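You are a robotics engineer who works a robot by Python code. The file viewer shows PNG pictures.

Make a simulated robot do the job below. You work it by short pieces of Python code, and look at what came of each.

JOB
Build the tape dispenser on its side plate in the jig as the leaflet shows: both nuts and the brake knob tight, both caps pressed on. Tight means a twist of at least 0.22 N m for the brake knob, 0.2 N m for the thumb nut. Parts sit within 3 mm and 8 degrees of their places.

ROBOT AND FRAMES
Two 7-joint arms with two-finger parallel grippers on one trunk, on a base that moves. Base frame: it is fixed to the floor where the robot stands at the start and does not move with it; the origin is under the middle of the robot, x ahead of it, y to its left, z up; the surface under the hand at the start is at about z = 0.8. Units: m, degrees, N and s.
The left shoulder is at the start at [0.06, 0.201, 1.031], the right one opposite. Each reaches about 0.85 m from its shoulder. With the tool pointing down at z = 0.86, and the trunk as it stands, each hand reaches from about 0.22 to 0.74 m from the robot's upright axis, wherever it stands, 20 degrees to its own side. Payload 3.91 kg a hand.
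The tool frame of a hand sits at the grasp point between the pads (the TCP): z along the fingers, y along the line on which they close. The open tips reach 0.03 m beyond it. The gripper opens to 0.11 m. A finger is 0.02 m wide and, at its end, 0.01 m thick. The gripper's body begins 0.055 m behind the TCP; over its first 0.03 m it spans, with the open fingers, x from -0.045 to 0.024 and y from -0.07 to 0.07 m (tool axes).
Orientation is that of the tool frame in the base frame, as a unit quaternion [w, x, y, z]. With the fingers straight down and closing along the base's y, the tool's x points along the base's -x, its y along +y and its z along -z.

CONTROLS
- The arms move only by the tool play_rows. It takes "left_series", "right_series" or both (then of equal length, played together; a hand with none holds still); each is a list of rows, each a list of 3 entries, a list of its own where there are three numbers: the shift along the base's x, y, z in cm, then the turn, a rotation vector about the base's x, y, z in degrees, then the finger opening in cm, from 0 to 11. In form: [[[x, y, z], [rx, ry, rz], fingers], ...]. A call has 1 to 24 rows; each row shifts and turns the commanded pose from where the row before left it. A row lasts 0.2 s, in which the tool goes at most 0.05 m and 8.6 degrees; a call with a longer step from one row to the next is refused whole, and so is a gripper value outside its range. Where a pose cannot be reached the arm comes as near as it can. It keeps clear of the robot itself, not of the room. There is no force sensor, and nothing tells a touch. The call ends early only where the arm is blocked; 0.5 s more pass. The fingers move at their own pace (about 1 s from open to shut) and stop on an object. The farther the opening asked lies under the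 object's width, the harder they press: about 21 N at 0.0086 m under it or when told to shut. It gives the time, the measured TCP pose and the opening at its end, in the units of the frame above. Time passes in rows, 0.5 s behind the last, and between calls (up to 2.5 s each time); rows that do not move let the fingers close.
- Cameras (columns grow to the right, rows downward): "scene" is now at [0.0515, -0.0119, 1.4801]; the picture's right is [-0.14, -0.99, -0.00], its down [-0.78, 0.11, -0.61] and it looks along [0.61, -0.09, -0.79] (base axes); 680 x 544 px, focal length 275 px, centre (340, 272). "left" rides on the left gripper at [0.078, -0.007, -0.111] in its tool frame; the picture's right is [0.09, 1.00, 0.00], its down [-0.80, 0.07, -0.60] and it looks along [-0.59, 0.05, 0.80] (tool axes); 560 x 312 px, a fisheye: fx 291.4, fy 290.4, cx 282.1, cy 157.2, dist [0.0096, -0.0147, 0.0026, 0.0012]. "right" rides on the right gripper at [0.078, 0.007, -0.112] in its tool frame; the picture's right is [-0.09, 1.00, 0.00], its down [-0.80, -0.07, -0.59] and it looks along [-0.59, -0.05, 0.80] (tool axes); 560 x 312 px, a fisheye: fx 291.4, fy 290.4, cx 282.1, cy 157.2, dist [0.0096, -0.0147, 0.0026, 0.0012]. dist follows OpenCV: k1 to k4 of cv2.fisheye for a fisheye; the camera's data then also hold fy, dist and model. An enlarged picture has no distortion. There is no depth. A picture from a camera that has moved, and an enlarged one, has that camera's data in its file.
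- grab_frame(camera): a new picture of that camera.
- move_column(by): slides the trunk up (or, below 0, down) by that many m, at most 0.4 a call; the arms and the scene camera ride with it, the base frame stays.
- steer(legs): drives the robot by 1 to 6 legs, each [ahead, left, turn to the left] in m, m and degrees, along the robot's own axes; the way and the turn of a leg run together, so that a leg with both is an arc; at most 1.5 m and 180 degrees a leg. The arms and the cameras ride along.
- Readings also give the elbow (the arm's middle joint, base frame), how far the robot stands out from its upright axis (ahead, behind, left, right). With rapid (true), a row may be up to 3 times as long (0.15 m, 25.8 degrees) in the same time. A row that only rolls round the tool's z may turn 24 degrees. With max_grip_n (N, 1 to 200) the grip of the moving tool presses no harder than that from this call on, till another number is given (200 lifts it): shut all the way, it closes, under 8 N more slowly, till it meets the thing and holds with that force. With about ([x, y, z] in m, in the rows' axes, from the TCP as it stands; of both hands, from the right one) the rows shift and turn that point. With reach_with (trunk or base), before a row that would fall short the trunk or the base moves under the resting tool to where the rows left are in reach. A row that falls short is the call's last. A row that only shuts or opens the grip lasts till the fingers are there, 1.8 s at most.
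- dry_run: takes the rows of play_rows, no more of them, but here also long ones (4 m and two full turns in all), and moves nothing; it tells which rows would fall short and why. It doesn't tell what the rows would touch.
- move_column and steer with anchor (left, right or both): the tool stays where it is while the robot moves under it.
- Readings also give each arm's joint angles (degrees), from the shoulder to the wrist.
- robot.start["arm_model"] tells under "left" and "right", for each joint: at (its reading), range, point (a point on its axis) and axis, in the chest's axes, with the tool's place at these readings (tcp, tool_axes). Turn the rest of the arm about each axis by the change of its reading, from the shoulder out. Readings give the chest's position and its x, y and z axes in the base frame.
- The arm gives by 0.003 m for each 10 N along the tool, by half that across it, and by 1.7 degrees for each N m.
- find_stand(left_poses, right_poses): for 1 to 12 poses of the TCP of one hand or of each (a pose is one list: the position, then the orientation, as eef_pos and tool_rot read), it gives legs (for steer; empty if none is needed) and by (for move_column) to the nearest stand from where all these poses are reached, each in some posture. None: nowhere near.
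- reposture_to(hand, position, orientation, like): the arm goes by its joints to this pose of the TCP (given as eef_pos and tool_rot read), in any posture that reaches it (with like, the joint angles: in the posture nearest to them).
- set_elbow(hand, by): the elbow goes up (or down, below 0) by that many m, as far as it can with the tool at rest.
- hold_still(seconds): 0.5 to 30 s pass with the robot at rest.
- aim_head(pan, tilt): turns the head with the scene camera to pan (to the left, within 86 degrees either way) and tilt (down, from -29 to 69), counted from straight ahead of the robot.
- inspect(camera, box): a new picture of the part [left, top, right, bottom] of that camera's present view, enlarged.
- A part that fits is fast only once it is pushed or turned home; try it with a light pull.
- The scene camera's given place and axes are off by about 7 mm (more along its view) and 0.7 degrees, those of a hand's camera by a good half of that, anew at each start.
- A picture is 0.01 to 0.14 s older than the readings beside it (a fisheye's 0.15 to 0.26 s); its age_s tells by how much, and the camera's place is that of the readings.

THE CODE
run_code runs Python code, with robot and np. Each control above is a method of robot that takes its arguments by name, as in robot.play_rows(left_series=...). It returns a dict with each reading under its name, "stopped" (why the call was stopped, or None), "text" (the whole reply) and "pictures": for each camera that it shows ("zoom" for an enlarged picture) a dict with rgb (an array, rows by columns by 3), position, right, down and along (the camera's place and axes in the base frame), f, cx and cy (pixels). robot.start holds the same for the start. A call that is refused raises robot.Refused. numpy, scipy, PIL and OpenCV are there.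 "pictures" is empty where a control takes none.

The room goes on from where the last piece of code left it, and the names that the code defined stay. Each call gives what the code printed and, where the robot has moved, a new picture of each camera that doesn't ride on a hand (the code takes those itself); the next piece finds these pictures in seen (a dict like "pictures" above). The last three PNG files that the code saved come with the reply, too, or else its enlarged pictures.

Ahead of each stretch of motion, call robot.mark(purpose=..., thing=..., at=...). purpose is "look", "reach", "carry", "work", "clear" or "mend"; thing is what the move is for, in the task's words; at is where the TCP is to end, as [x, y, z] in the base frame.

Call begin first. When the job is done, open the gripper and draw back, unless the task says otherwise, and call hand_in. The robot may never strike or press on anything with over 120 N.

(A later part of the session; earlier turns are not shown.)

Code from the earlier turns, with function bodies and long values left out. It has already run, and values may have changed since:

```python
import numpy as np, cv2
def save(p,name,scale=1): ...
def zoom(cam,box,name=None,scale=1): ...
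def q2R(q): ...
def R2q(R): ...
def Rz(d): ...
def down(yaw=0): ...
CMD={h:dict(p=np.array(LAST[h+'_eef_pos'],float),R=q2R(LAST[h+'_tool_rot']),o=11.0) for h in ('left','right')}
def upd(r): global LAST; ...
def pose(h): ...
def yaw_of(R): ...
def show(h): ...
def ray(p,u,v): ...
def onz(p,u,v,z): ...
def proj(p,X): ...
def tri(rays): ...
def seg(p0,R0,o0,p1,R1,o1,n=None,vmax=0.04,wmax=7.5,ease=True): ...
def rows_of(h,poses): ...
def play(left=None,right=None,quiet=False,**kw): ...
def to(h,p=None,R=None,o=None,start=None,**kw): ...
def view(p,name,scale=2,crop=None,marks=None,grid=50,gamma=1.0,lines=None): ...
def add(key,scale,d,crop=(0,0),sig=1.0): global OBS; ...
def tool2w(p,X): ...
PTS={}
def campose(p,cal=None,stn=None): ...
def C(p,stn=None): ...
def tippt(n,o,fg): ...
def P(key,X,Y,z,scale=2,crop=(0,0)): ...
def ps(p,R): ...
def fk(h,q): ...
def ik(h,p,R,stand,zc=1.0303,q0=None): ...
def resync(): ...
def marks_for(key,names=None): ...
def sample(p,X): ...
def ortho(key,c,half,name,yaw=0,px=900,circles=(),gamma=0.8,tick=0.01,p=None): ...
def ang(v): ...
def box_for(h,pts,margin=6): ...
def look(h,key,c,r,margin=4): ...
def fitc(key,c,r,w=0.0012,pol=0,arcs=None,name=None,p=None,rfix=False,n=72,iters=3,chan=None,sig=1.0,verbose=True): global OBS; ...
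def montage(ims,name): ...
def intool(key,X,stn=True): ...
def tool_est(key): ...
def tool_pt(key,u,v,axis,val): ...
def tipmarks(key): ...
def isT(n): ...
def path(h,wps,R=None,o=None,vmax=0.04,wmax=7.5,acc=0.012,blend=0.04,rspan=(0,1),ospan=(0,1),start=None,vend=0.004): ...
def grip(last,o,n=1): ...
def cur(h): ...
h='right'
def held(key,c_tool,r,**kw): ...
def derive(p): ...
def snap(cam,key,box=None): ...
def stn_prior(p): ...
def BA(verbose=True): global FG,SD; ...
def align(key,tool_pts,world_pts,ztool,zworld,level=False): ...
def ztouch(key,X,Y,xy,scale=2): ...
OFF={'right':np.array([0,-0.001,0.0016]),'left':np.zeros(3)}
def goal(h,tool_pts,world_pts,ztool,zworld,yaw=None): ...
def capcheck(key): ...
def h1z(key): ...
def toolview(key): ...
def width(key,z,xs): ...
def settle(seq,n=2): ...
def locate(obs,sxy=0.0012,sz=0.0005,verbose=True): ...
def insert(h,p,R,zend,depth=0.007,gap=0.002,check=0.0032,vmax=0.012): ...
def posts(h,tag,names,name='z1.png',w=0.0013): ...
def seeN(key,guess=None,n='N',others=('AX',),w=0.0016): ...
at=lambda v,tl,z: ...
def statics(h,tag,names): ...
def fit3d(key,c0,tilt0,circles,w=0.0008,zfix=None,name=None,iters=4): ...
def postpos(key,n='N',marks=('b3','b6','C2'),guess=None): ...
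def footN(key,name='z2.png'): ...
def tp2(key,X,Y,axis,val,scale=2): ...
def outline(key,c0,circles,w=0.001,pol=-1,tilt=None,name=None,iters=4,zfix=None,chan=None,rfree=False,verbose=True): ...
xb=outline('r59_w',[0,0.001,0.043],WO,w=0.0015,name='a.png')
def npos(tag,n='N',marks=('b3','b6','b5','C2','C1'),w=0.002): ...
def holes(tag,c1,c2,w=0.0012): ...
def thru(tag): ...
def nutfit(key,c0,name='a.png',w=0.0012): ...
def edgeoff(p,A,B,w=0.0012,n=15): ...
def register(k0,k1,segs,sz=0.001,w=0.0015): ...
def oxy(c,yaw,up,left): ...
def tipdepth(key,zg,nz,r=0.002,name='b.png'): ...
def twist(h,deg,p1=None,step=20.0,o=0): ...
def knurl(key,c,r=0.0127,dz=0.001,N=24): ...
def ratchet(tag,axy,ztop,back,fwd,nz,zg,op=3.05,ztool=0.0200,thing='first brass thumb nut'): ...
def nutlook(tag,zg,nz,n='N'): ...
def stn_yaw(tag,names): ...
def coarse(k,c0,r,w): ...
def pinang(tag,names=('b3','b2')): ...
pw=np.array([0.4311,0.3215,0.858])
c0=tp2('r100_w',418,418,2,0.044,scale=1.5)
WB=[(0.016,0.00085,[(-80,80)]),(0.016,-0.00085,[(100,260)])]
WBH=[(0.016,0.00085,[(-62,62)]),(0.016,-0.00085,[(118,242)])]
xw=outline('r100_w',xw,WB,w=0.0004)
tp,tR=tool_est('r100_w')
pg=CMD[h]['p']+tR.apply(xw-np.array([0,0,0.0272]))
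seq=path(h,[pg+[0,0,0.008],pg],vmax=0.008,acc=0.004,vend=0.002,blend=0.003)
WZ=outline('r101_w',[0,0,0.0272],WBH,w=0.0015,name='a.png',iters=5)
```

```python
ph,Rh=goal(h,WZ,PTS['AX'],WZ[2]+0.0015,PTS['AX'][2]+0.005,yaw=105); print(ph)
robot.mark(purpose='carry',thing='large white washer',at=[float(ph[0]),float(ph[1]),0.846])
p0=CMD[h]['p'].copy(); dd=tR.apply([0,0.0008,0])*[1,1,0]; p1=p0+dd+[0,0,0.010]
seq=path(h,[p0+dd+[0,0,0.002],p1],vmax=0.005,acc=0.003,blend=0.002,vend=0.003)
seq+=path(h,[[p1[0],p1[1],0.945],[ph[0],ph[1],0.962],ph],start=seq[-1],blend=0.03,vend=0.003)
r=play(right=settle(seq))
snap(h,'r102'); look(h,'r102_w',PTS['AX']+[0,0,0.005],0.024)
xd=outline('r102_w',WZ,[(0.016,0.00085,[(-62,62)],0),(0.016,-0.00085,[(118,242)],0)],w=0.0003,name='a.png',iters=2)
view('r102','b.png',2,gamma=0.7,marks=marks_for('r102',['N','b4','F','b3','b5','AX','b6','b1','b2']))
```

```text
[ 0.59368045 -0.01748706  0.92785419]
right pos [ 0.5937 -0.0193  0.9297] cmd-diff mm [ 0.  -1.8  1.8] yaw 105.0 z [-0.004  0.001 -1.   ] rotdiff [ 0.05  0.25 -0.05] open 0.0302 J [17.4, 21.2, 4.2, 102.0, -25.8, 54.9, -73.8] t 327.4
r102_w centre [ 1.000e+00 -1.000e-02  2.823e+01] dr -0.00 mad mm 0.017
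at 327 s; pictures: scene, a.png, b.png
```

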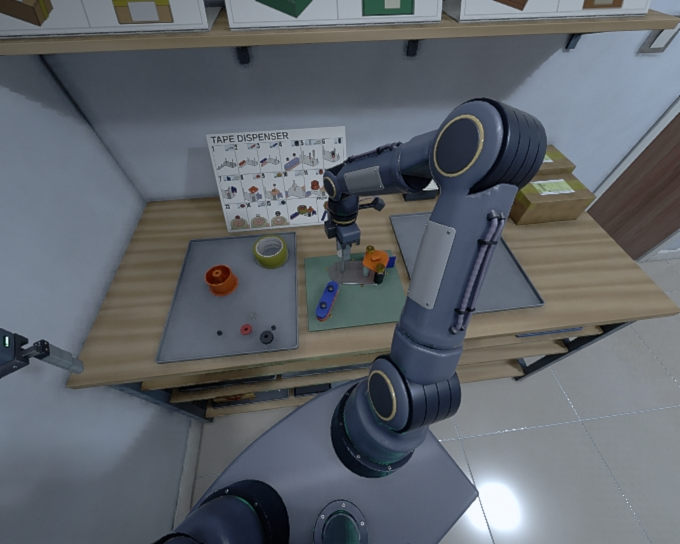

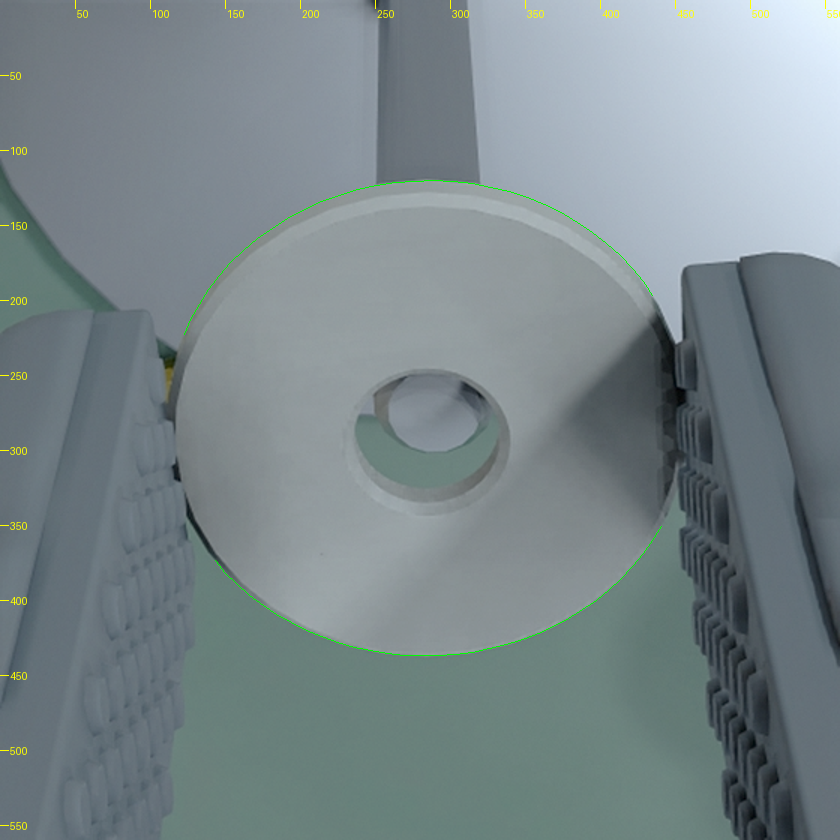

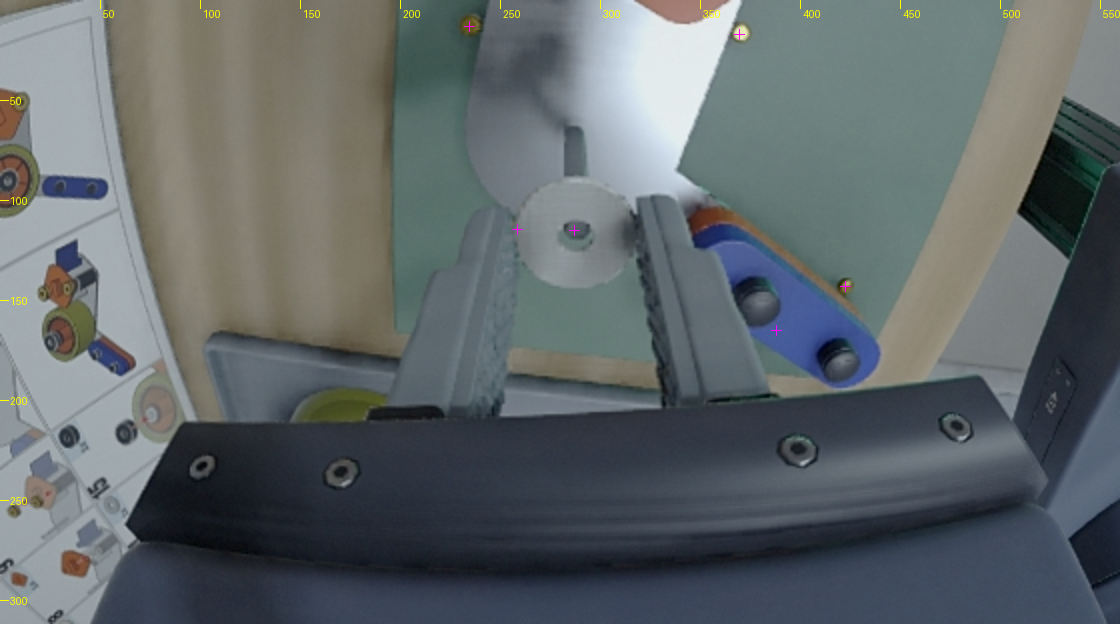

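```python
ob=statics(h,'r102',('b3','b5','b2')); locate(ob,sz=0.0005,sxy=0.003)
look(h,'r102AX',PTS['AX'],0.008)
c0=tp2('r102_w',434,412,2,0.0345,scale=1.5)
ca,ra=held('r102AX',c0,0.00297,w=0.0005,arcs=[(70,290)],rfix=True); montage([held.im],'a.png')
tp,tR=tool_est('r102'); print('z by pins',tp[2]-PTS['AX'][2],'world',tp+tR.apply(ca),PTS['AX'])
print(WZ*1000)
```

```text
fit r102b3 [ 0.53971 -0.07203  0.81479] d 5.48 mad 0.011 n 72
fit r102b5 [ 0.63856 -0.05576  0.81531] d 5.68 mad 0.051 n 72
fit r102b2 [0.44997 0.02884 0.81489] d 5.64 mad 0.053 n 72
located; residual mm [ 0.06  0.18 -0.02 -0.01 -0.03 -0.3 ] off [ 0.1 -1.5  0.3] tilt [-0.0022 -0.0002]
held [-0.97  0.37 34.5 ] d 5.94
z by pins 0.03353586813111942 world [ 0.59308205 -0.01818943  0.89364097] [ 0.59397833 -0.01826498  0.89460383]
[1.21488344e+00 1.71389039e-02 2.77503567e+01]
at 327 s; pictures: t.png, z1.png, a.png
```

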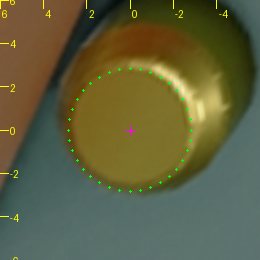

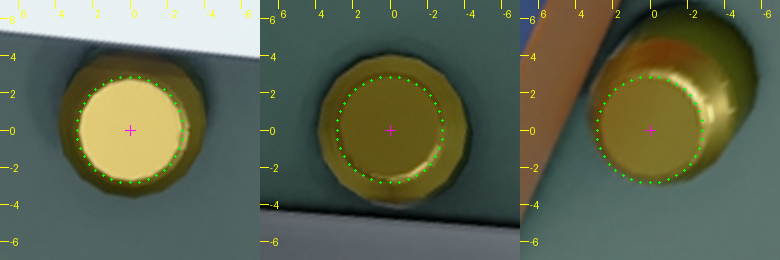

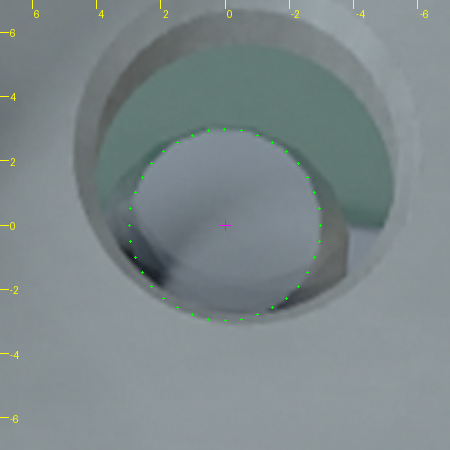

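```python
pn=CMD[h]['p']+tR.apply([-0.00185,0.0004,0])*[1,1,0]; R0=CMD[h]['R']
r=play(right=settle([(pn-[0,0,d],R0,0) for d in (0.0005,0.002,0.004,0.0065,0.009,0.011)],2))
snap(h,'r103'); look(h,'r103_w',PTS['AX']-[0,0,0.004],0.024)
xd=outline('r103_w',WZ,[(0.016,0.00085,[(-62,62)],0),(0.016,-0.00085,[(118,242)],0)],w=0.0003,name='a.png',iters=2)
o=posts(h,'r103',['AX'],name='b.png',w=0.003)[0]; print((intool(o[0],o[2])*1000).round(2))
```

```text
right pos [ 0.593  -0.016   0.9174] cmd-diff mm [ 0.2 -0.2  0.5] yaw 105.0 z [-0.004  0.001 -1.   ] rotdiff [ 0.05  0.25 -0.05] open 0.0302 J [17.4, 22.4, 3.9, 102.6, -26.3, 53.2, -73.2] t 329.1
r103_w centre [ 1.050e+00 -1.000e-02  2.813e+01] dr -0.00 mad mm 0.023
fit r103AX [ 0.59218 -0.02091  0.8946 ] d 6.55 mad 0.058 n 41
[ 2.97  1.39 25.18]
at 329 s; pictures: scene, a.png, b.png
```

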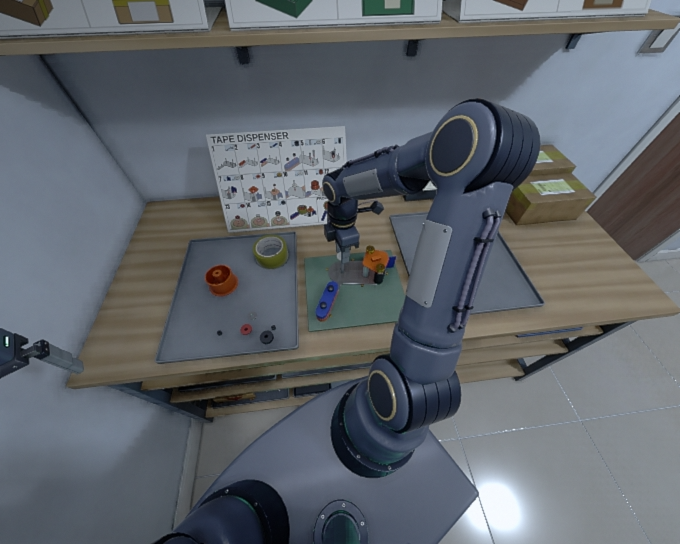

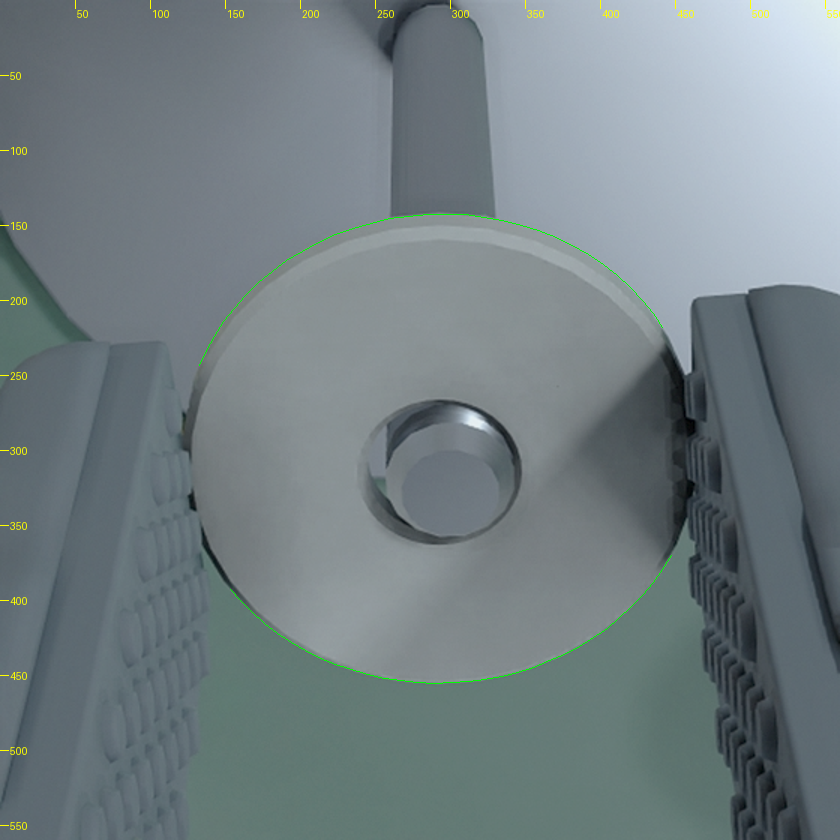

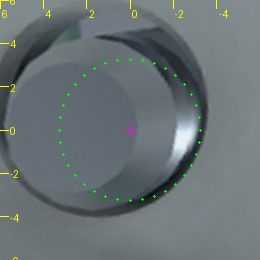

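```python
ca,ra=held('r103AX',tp2('r103_w',451,493,2,0.023,scale=1.5),0.00297,w=0.0004,rfix=True); montage([held.im],'b.png')
e=np.clip(ca-np.array([0.0011,0,0]),-0.0007,0.0007)*[1,1,0]; print(e)
pn=CMD[h]['p']+tR.apply(e*0.8)*[1,1,0]
r=play(right=settle(path(h,[pn-[0,0,0.003],np.r_[pn[:2],0.8455]],vmax=0.014,acc=0.003,vend=0.002,blend=0.002),2))
snap(h,'r104'); tp,tR=tool_est('r104'); look(h,'r104_w',tp+tR.apply(WZ),0.026)
xd=outline('r104_w',WZ,[(0.016,0.00085,[(-62,62)],0),(0.016,-0.00085,[(118,150),(210,242)],0)],w=0.0004,name='a.png',iters=2)
```

```text
held [ 1.59  0.67 23.  ] d 5.94
[0.00049338 0.00067471 0.        ]
right pos [ 0.5936 -0.0182  0.8465] cmd-diff mm [ 1.2 -1.9  1. ] yaw 105.0 z [-0.005  0.004 -1.   ] rotdiff [ 0.21  0.27 -0.05] open 0.0302 J [18.8, 30.7, 1.3, 105.0, -30.0, 42.1, -70.6] t 331.4
r104_w centre [ 1.1   0.03 27.96] dr -0.00 mad mm 0.021
at 331 s; pictures: scene, b.png, a.png
```

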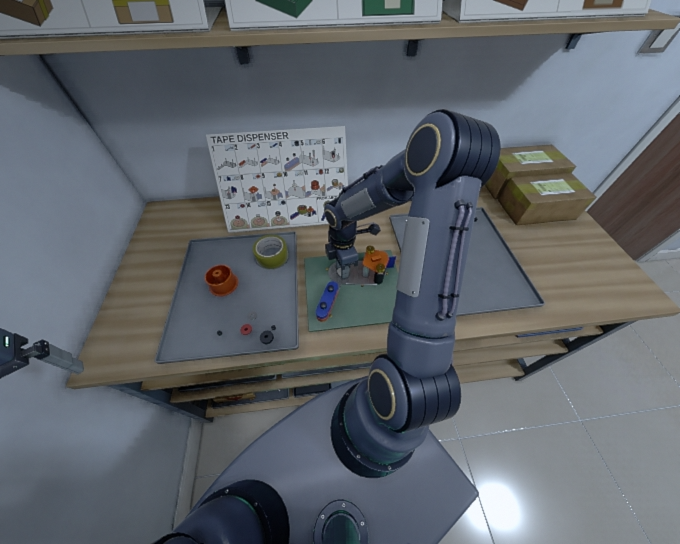

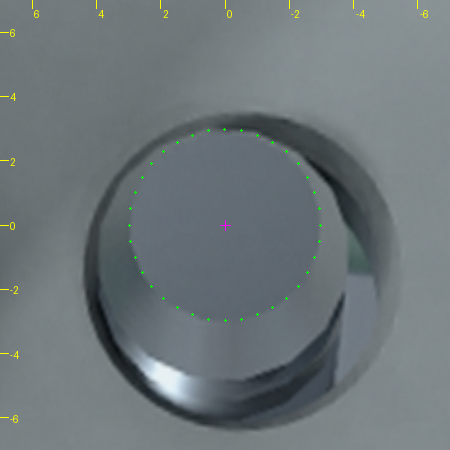

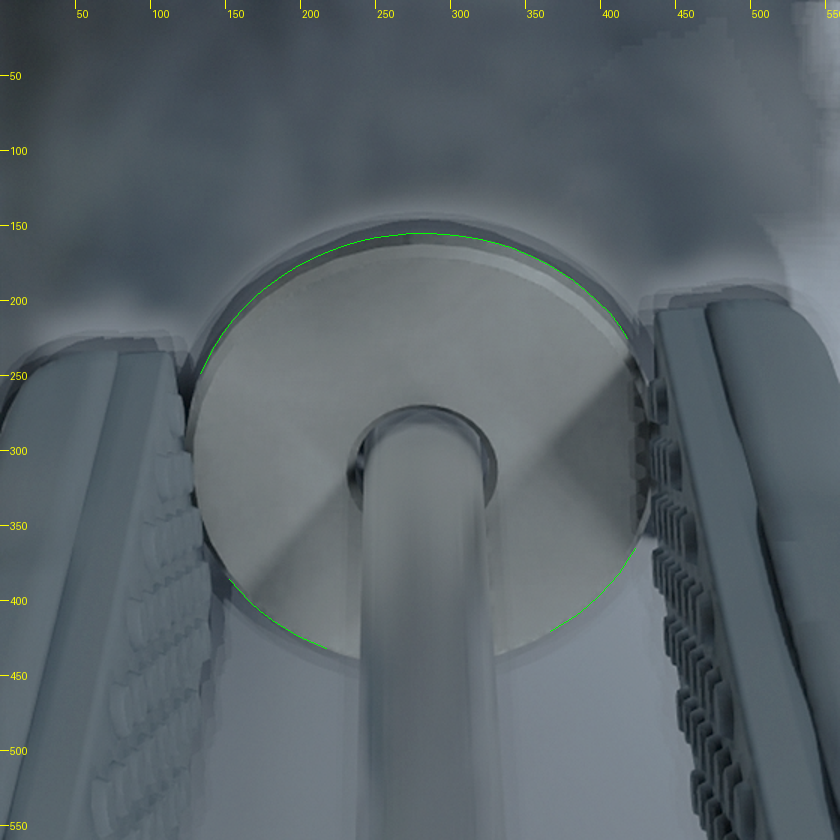

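```python
p0=CMD[h]['p'].copy(); AXC=p0[:2]+Rz(105).apply([-0.0011,0,0])[:2]; print(AXC)
robot.mark(purpose='clear',thing='large white washer',at=[float(p0[0]),float(p0[1]),0.94])
r=play(right=grip(cur(h),4.0,1),quiet=True)
look(h,'r105_w',tp+tR.apply(WZ),0.026); view('r105_w','c.png',1.0,gamma=0.7)
phub=np.array([0.5905,0.3355,0.902])
robot.mark(purpose='reach',thing='orange hub',at=[0.5905,0.3355,0.865])
seq=path(h,[[p0[0],p0[1],0.962],[phub[0],phub[1],0.94],phub],o=9.2,ospan=(0.25,0.7),blend=0.03,vend=0.003)
r=play(right=settle(seq))
snap(h,'r106'); look(h,'r106_h',PTS['HUB']-[0,0,0.012],0.055); view('r106_h','a.png',1.8,gamma=0.8); view('r106','b.png',2,gamma=0.8,marks=marks_for('r106',['WH','RED','SW','KN','PEG','HUB']))
```

```text
[ 0.59267888 -0.01738917]
right pos [0.5909 0.3351 0.9041] cmd-diff mm [ 0.4 -0.4  2.1] yaw 105.0 z [-0.002  0.001 -1.   ] rotdiff [ 0.07  0.09 -0.05] open 0.0914 J [-15.2, 62.3, 8.4, 55.2, -27.6, 71.9, -44.5] t 335.9
at 336 s; pictures: scene, c.png, a.png, b.png
```

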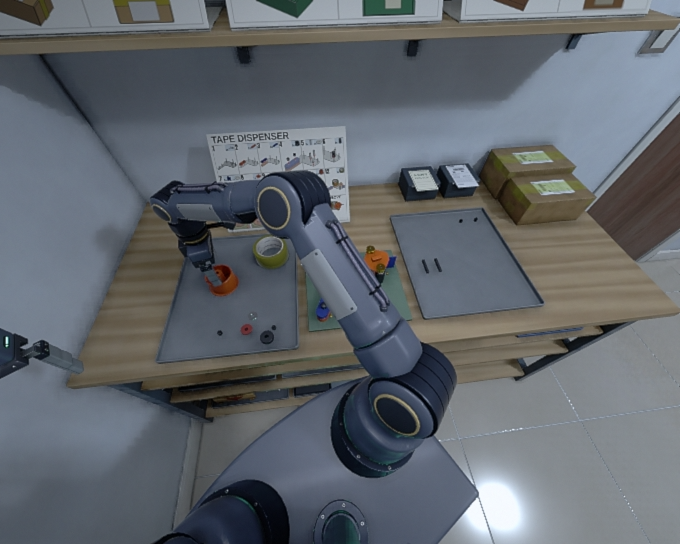

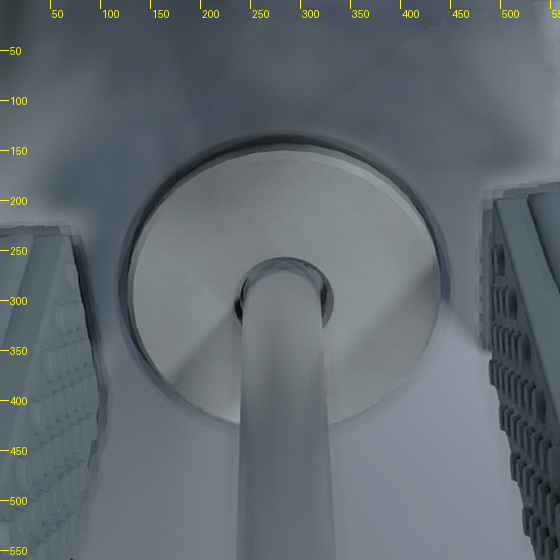

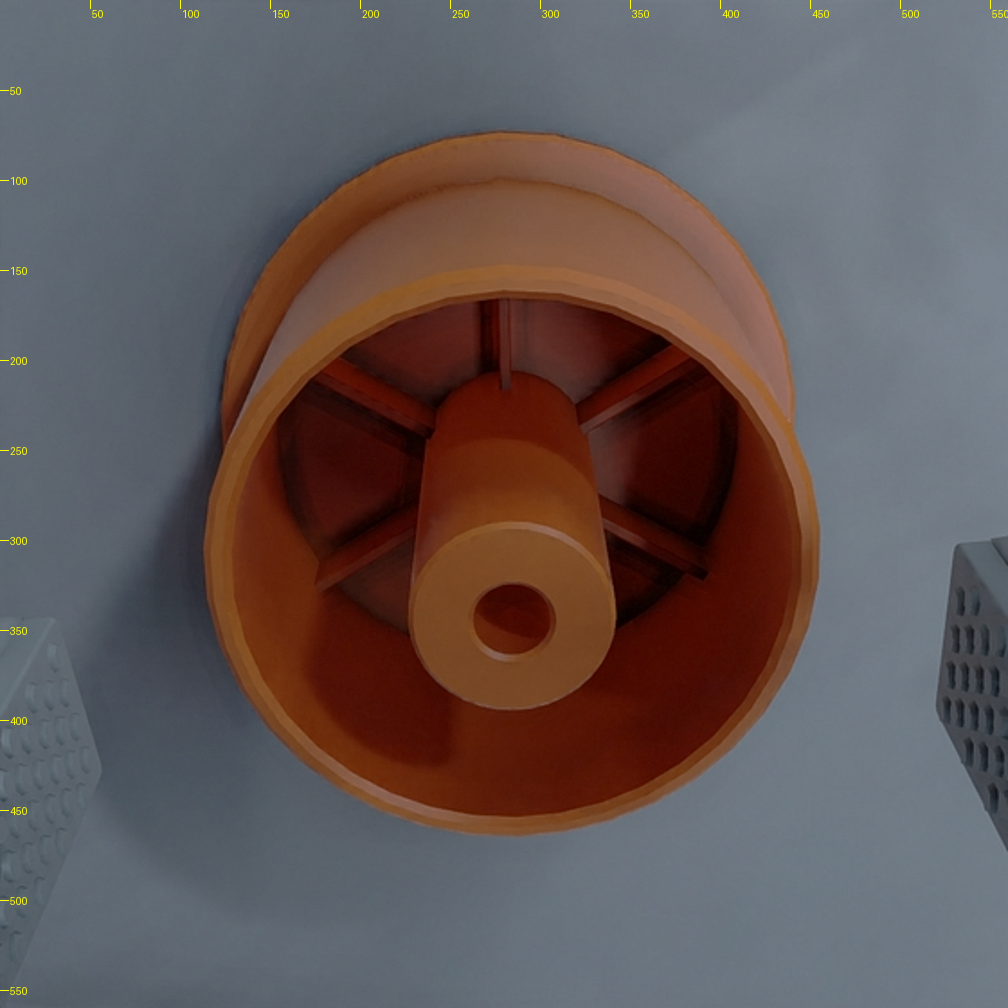

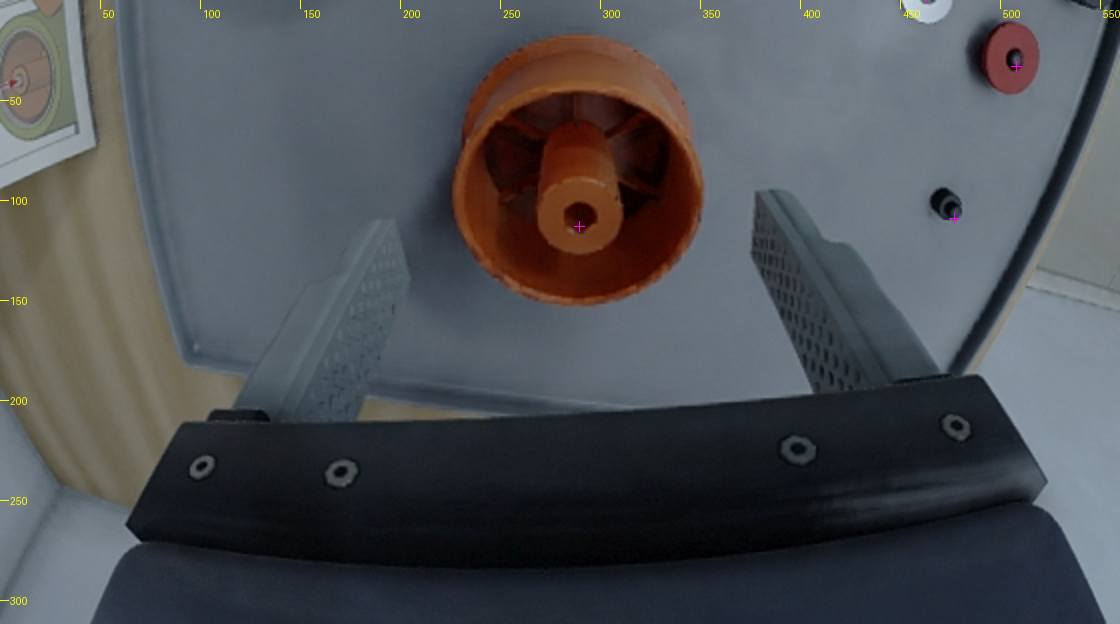

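```python
K='r106_h'; q=toolview(K); o=q['position']
zb=0.0415
cb=outline(K,tp2(K,513,620,2,zb,scale=1.8),[(0.0047,0,[(-180,177)],0)],w=0.0005,zfix=zb,rfree=True,iters=3)
cb2=outline(K,cb[:3],[(0.012,0.0005,[(100,260)],0)],w=0.0006,zfix=zb,rfree=True,iters=3)
zr=0.052
cr=outline(K,[cb[0],cb[1],zr],[(0.0345,0,[(-80,80)],1),(0.0345,0,[(100,260)],1)],w=0.002,zfix=zr,rfree=True,iters=5,name='a.png')
zf=0.0985
cf=outline(K,[cb[0],cb[1],zf],[(0.043,0,[(-75,75)],0)],w=0.002,zfix=zf,rfree=True,iters=5,name='b.png')
for nm,(X,Y),z in (('rim outer left',(205,560),zr),('rim outer right',(820,540),zr),('rim near',(505,266),zr),('rim far',(520,836),zr),('drum foot',(500,179),0.096),('flange near',(500,130),zf)):
    print(nm,(tp2(K,X,Y,2,z,scale=1.8)*1000).round(2))
print(tool_est(K)[0])
```

```text
r106_h centre [-0.59  0.91 41.5 ] dr -0.28 mad mm 0.024
r106_h centre [-0.94  0.91 41.5 ] dr 0.05 mad mm 0.035
r106_h centre [-1.62  0.84 52.  ] dr -0.68 mad mm 0.030
r106_h centre [-1.2   0.69 98.5 ] dr -0.79 mad mm 0.086
rim outer left [  5.36 -35.67  52.  ]
rim outer right [ 1.43 37.83 52.  ]
rim near [35.53  3.02 52.  ]
rim far [-38.68  -0.87  52.  ]
drum foot [35.89  2.68 96.  ]
flange near [41.26  3.13 98.5 ]
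[0.59085834 0.33258905 0.90308538]
at 336 s; pictures: a.png, b.png
```

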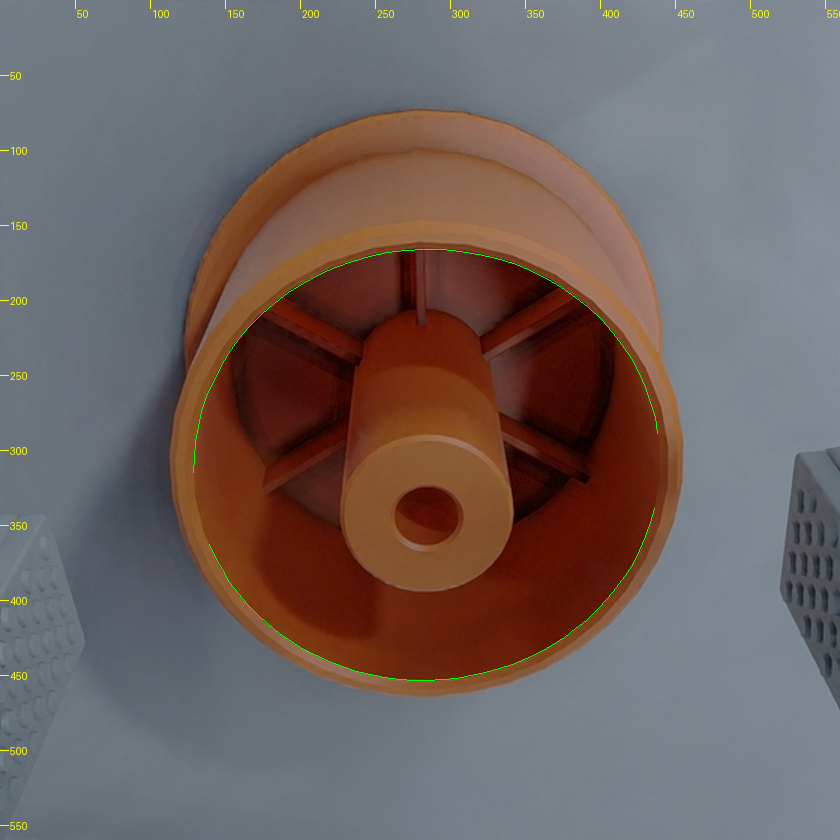

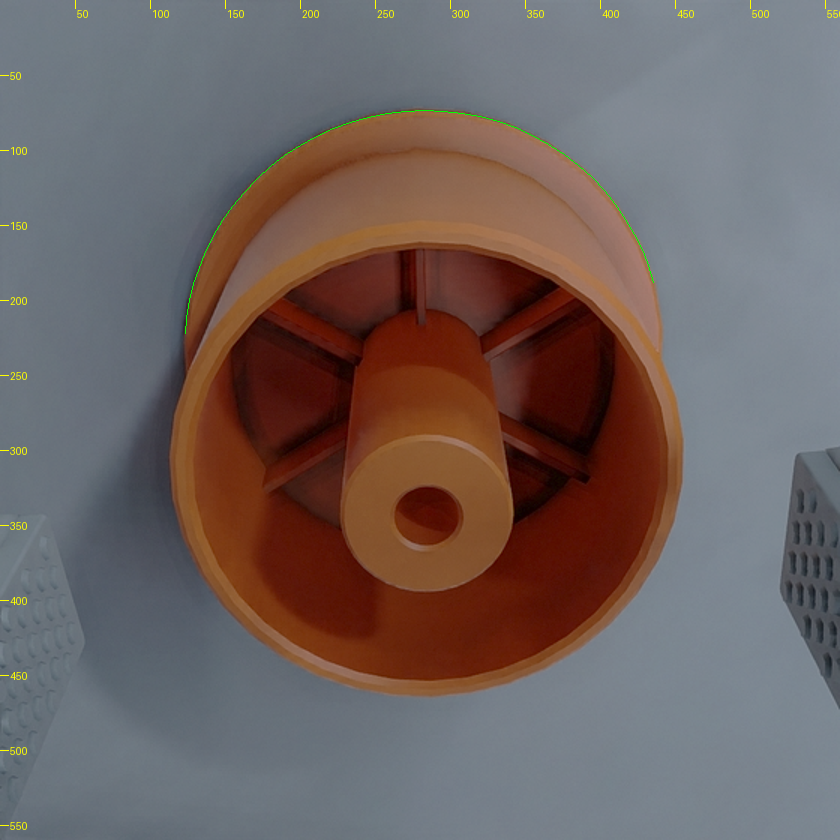

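```python
tp,tR=tool_est(K); pg=CMD[h]['p']+tR.apply([-0.0009,0.0009,0.0425]); print(pg)
seq=path(h,[pg],vmax=0.015,acc=0.004,vend=0.002)
r=play(right=seq+grip(seq[-1],0,2))
def hubfit(tag,c0,name='a.png'):
    snap(h,tag); tp,tR=tool_est(tag); look(h,tag+'_h',tp+tR.apply([0,0,0.02]),0.055); look(h,tag+'_b',tp+tR.apply(c0),0.016); K=tag+'_h'
    cb=outline(tag+'_b',c0,[(0.00442,0,[(-180,177)],0)],w=0.0012,zfix=c0[2],rfree=True,iters=5,name='b.png')
    cr=outline(K,[cb[0],cb[1],c0[2]+0.009],[(0.03352,0,[(-60,60)],1)],w=0.0012,zfix=c0[2]+0.009,rfree=True,iters=4)
    cf=outline(K,[cb[0],cb[1],c0[2]+0.057],[(0.0422,0,[(-60,60)],0)],w=0.0015,zfix=c0[2]+0.057,rfree=True,iters=4,name=name)
    return cb,cr,cf
cb,cr,cf=hubfit('r107',np.array([0,0,-0.001]))
```

```text
[0.58925338 0.33615684 0.8595043 ]
right pos [0.5903 0.3349 0.8623] cmd-diff mm [ 1.  -1.3  2.8] yaw 105.0 z [-0.003 -0.    -1.   ] rotdiff [-0.02  0.16 -0.05] open 0.0719 J [-14.3, 65.6, 7.6, 56.4, -28.2, 67.4, -43.9] t 338.6
r107_b centre [ 1.42  0.04 -1.  ] dr 0.01 mad mm 0.012
r107_h centre [0.94 0.65 8.  ] dr 0.28 mad mm 0.070
r107_h centre [ 0.5  -0.09 56.  ] dr -0.08 mad mm 0.097
at 339 s; pictures: scene, b.png, a.png
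```

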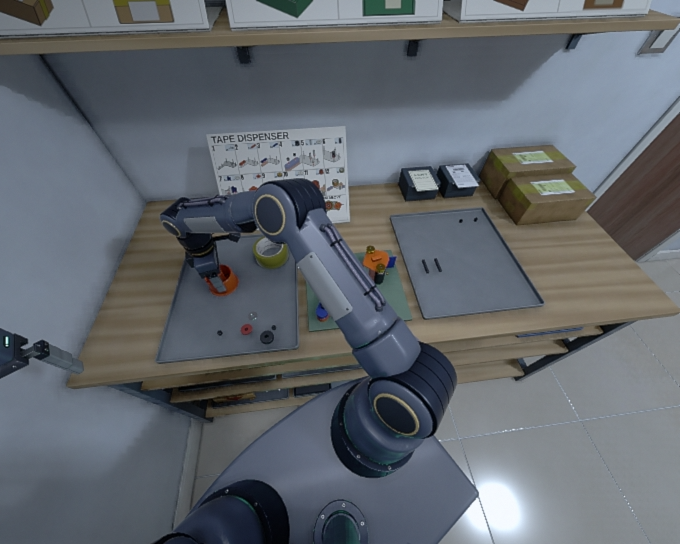

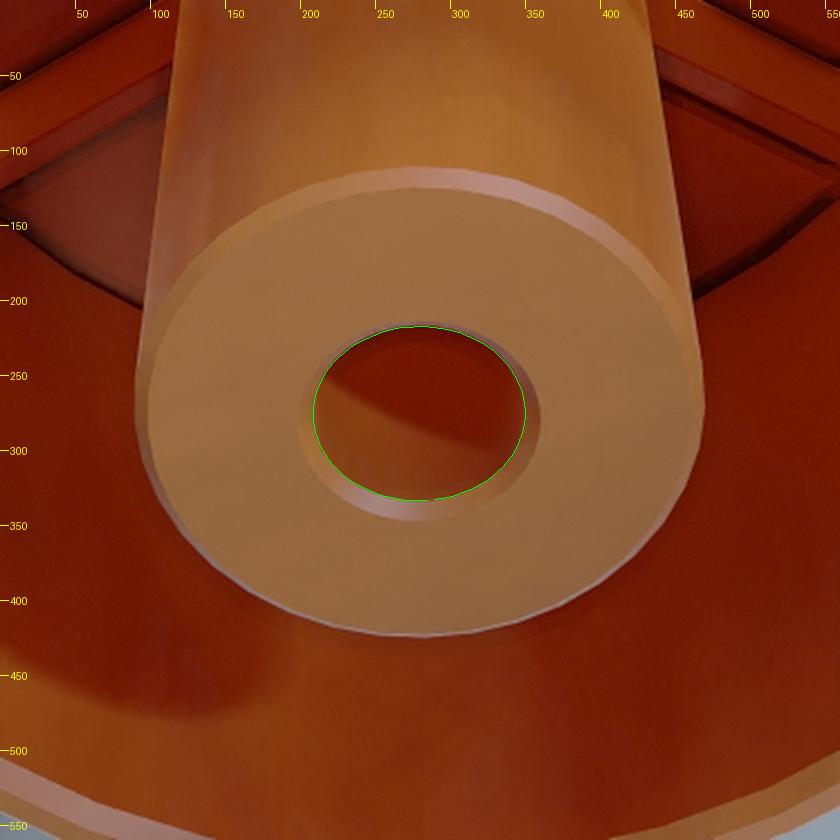

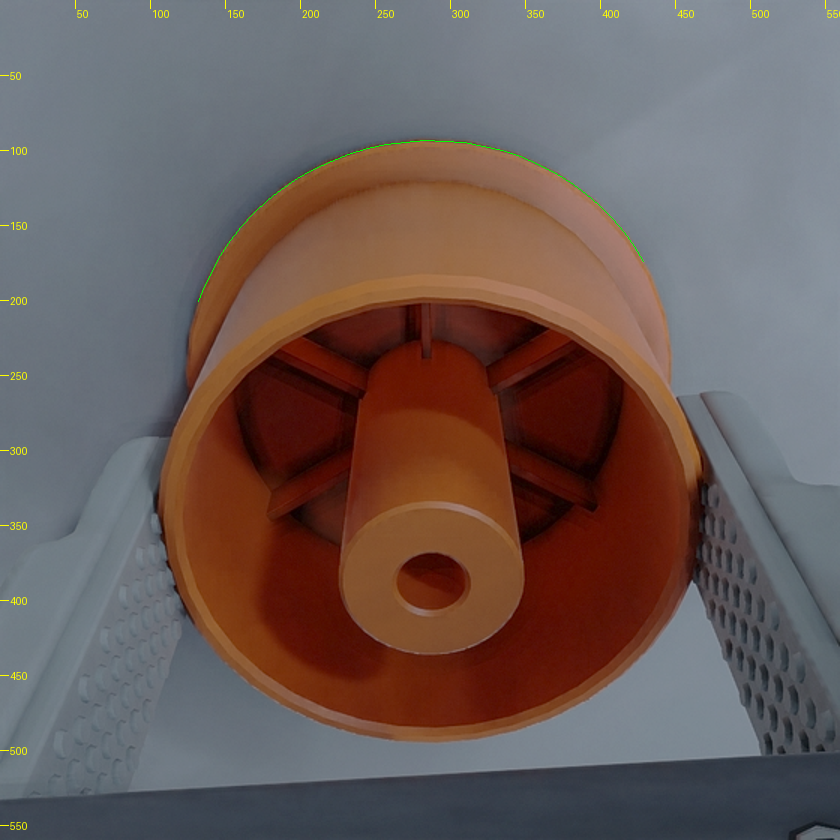

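```python
HZ=np.array([0.0004,0.0,0.0567]); PTS['AX']=np.array([0.5933,-0.0186,0.8946]); OFF[h]=np.array([0.0004,-0.0011,0.0007])
ph,Rh=goal(h,HZ,PTS['AX'],HZ[2],PTS['AX'][2]+0.003,yaw=105); print(ph)
robot.mark(purpose='carry',thing='orange hub',at=[float(ph[0]),float(ph[1]),0.875])
p0=CMD[h]['p'].copy()
seq=path(h,[[p0[0],p0[1],0.95],[ph[0],ph[1]+0.03,0.985],[ph[0],ph[1],0.98],ph],blend=0.03,vend=0.002,acc=0.009)
r=play(right=settle(seq))
cb,cr,cf=hubfit('r108',np.array([0.0014,0,-0.001]),name='c.png')
ob=statics(h,'r108',('b3','b5','b2')); locate(ob,sz=0.0005,sxy=0.003)
print((intool('r108b3',PTS['AX'])*1000).round(2))
view('r108','b.png',2,gamma=0.7,marks=marks_for('r108',['N','b4','F','b3','b5','AX','b6','b1','b2']))
```

```text
[ 0.59279647 -0.01711363  0.9536    ]
right pos [ 0.5932 -0.0195  0.9559] cmd-diff mm [ 0.4 -2.4  2.3] yaw 105.0 z [-0.005  0.004 -1.   ] rotdiff [ 0.21  0.27 -0.05] open 0.0719 J [17.2, 18.5, 5.6, 100.5, -24.9, 59.3, -74.4] t 342.3
r108_b centre [ 1.37  0.08 -1.  ] dr 0.03 mad mm 0.012
r108_h centre [0.13 0.58 8.  ] dr 0.84 mad mm 0.044
r108_h centre [ 1.23 -0.14 56.  ] dr -0.58 mad mm 0.023
fit r108b3 [ 0.53893 -0.07206  0.81479] d 5.46 mad 0.011 n 72
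fit r108b5 [ 0.63722 -0.05592  0.81531] d 5.64 mad 0.041 n 71
fit r108b2 [0.44976 0.02845 0.81489] d 5.67 mad 0.052 n 71
located; residual mm [ 0.11  0.26 -0.08 -0.02 -0.02 -0.39] off [ 0.2 -2.3  2. ] tilt [-0.0031  0.0011]
[-0.62 -0.7  60.97]
at 342 s; pictures: scene, t.png, z1.png, b.png
```

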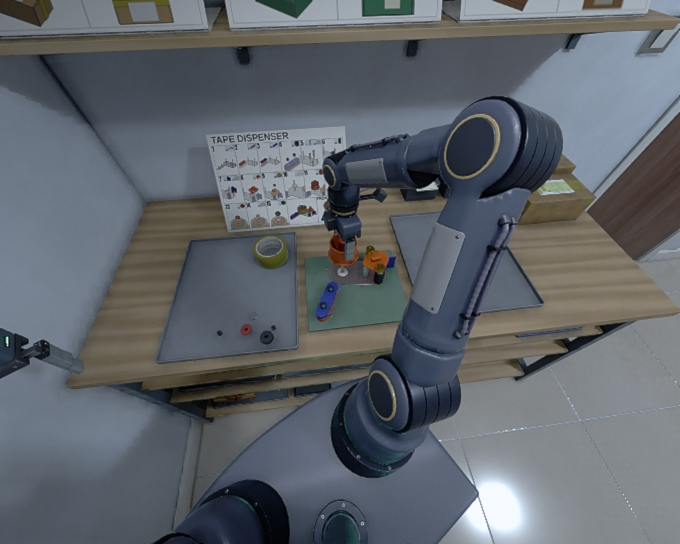

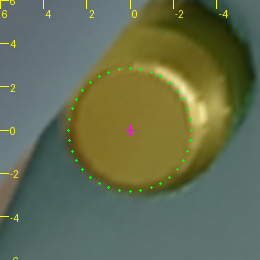

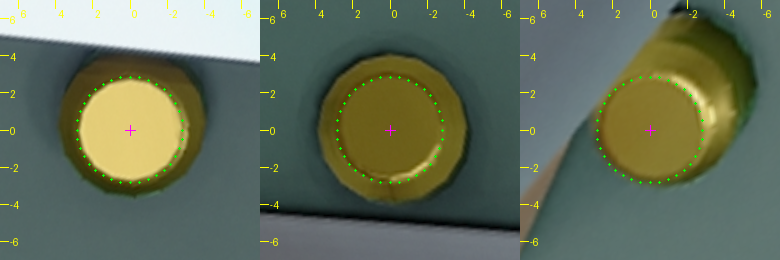

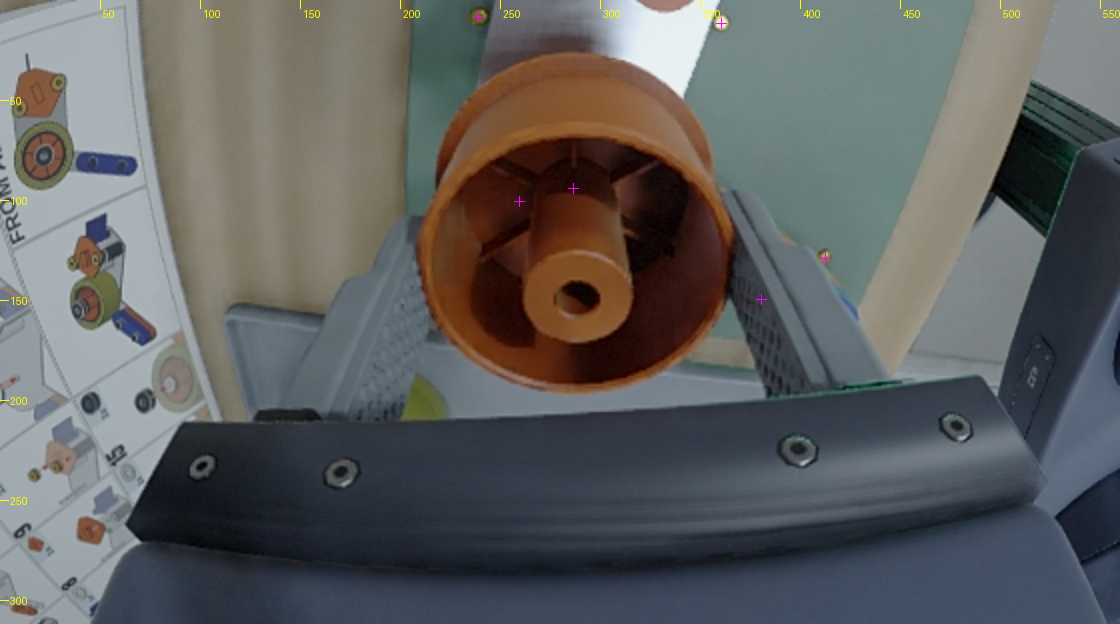

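```python
tp,tR=tool_est('r108'); pn=CMD[h]['p']+tR.apply([-0.001,-0.0007,0])*[1,1,0]; R0=CMD[h]['R']
r=play(right=settle([(pn-[0,0,d],R0,0) for d in (0.0005,0.002,0.004,0.0065,0.009,0.011)],2))
cb,cr,cf=hubfit('r109',np.array([0.0014,0,-0.001]),name='c.png')
ob=statics(h,'r109',('b3','b5','b2')); locate(ob,sz=0.002,sxy=0.003)
print((intool('r109b3',PTS['AX'])*1000).round(2))
```

```text
right pos [ 0.5939 -0.0182  0.9455] cmd-diff mm [ 0.7 -2.2  2.9] yaw 105.0 z [-0.005  0.004 -1.   ] rotdiff [ 0.21  0.27 -0.05] open 0.0719 J [17.4, 19.7, 5.3, 101.1, -25.3, 57.5, -73.9] t 344.1
r109_b centre [ 1.37  0.07 -1.  ] dr 0.03 mad mm 0.012
r109_h centre [0.18 0.58 8.  ] dr 0.80 mad mm 0.042
r109_h centre [ 1.26 -0.14 56.  ] dr -0.61 mad mm 0.022
fit r109b3 [ 0.53939 -0.07167  0.81479] d 5.47 mad 0.012 n 72
fit r109b5 [ 0.638   -0.05533  0.81531] d 5.66 mad 0.047 n 72
fit r109b2 [0.44974 0.02887 0.81489] d 5.63 mad 0.061 n 72
located; residual mm [ 0.17  0.2  -0.14 -0.01 -0.02 -0.2 ] off [ 0.3 -1.7  1.5] tilt [-0.0034  0.0014]
[ 0.92  0.31 49.45]
at 344 s; pictures: scene, c.png, t.png, z1.png
```

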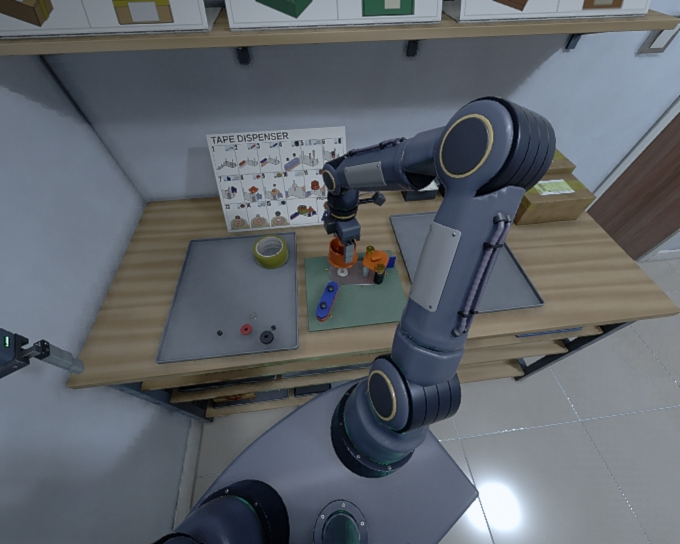

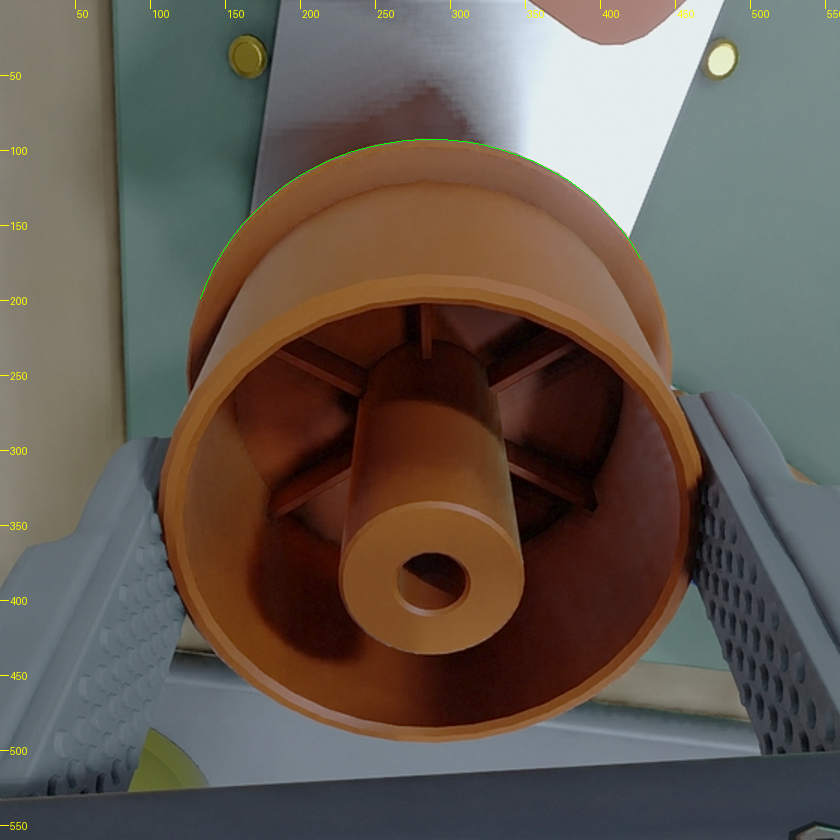

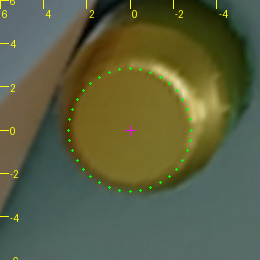

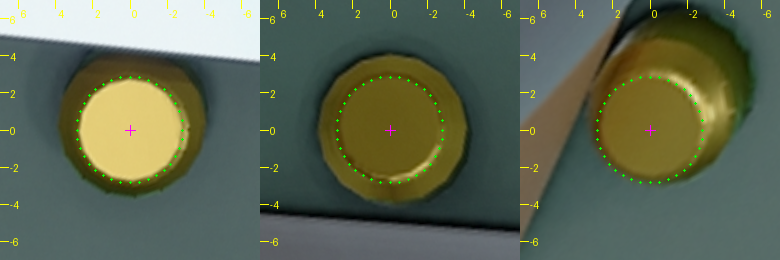

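```python
pn=CMD[h]['p']+tR.apply([0.0003,0.0002,0])*[1,1,0]
r=play(right=settle(path(h,[pn-[0,0,0.003],np.r_[pn[:2],0.8730]],vmax=0.012,acc=0.003,vend=0.002,blend=0.002),2))
snap(h,'r110'); tp,tR=tool_est('r110'); look(h,'r110_h',tp+tR.apply([0,0,0.02]),0.058); look(h,'r110_b',tp+tR.apply([0,0,-0.008]),0.02)
view('r110_h','a.png',1.5,gamma=0.7); view('r110_b','b.png',1.5,gamma=0.7)
snap('scene','s110'); u=proj(C('s110'),np.array([0.69,0.15,0.83])); snap('scene','s110_t',[u[0]-28,u[1]-24,u[0]+28,u[1]+22]); view('s110_t','c.png',1.3)
```

```text
right pos [ 0.5935 -0.0188  0.8753] cmd-diff mm [ 0.4 -2.5  2.3] yaw 105.0 z [-0.005  0.004 -1.   ] rotdiff [ 0.21  0.27 -0.05] open 0.0719 J [18.9, 27.2, 3.0, 104.5, -28.8, 46.4, -71.5] t 346.4
at 346 s; pictures: scene, a.png, b.png, c.png
```

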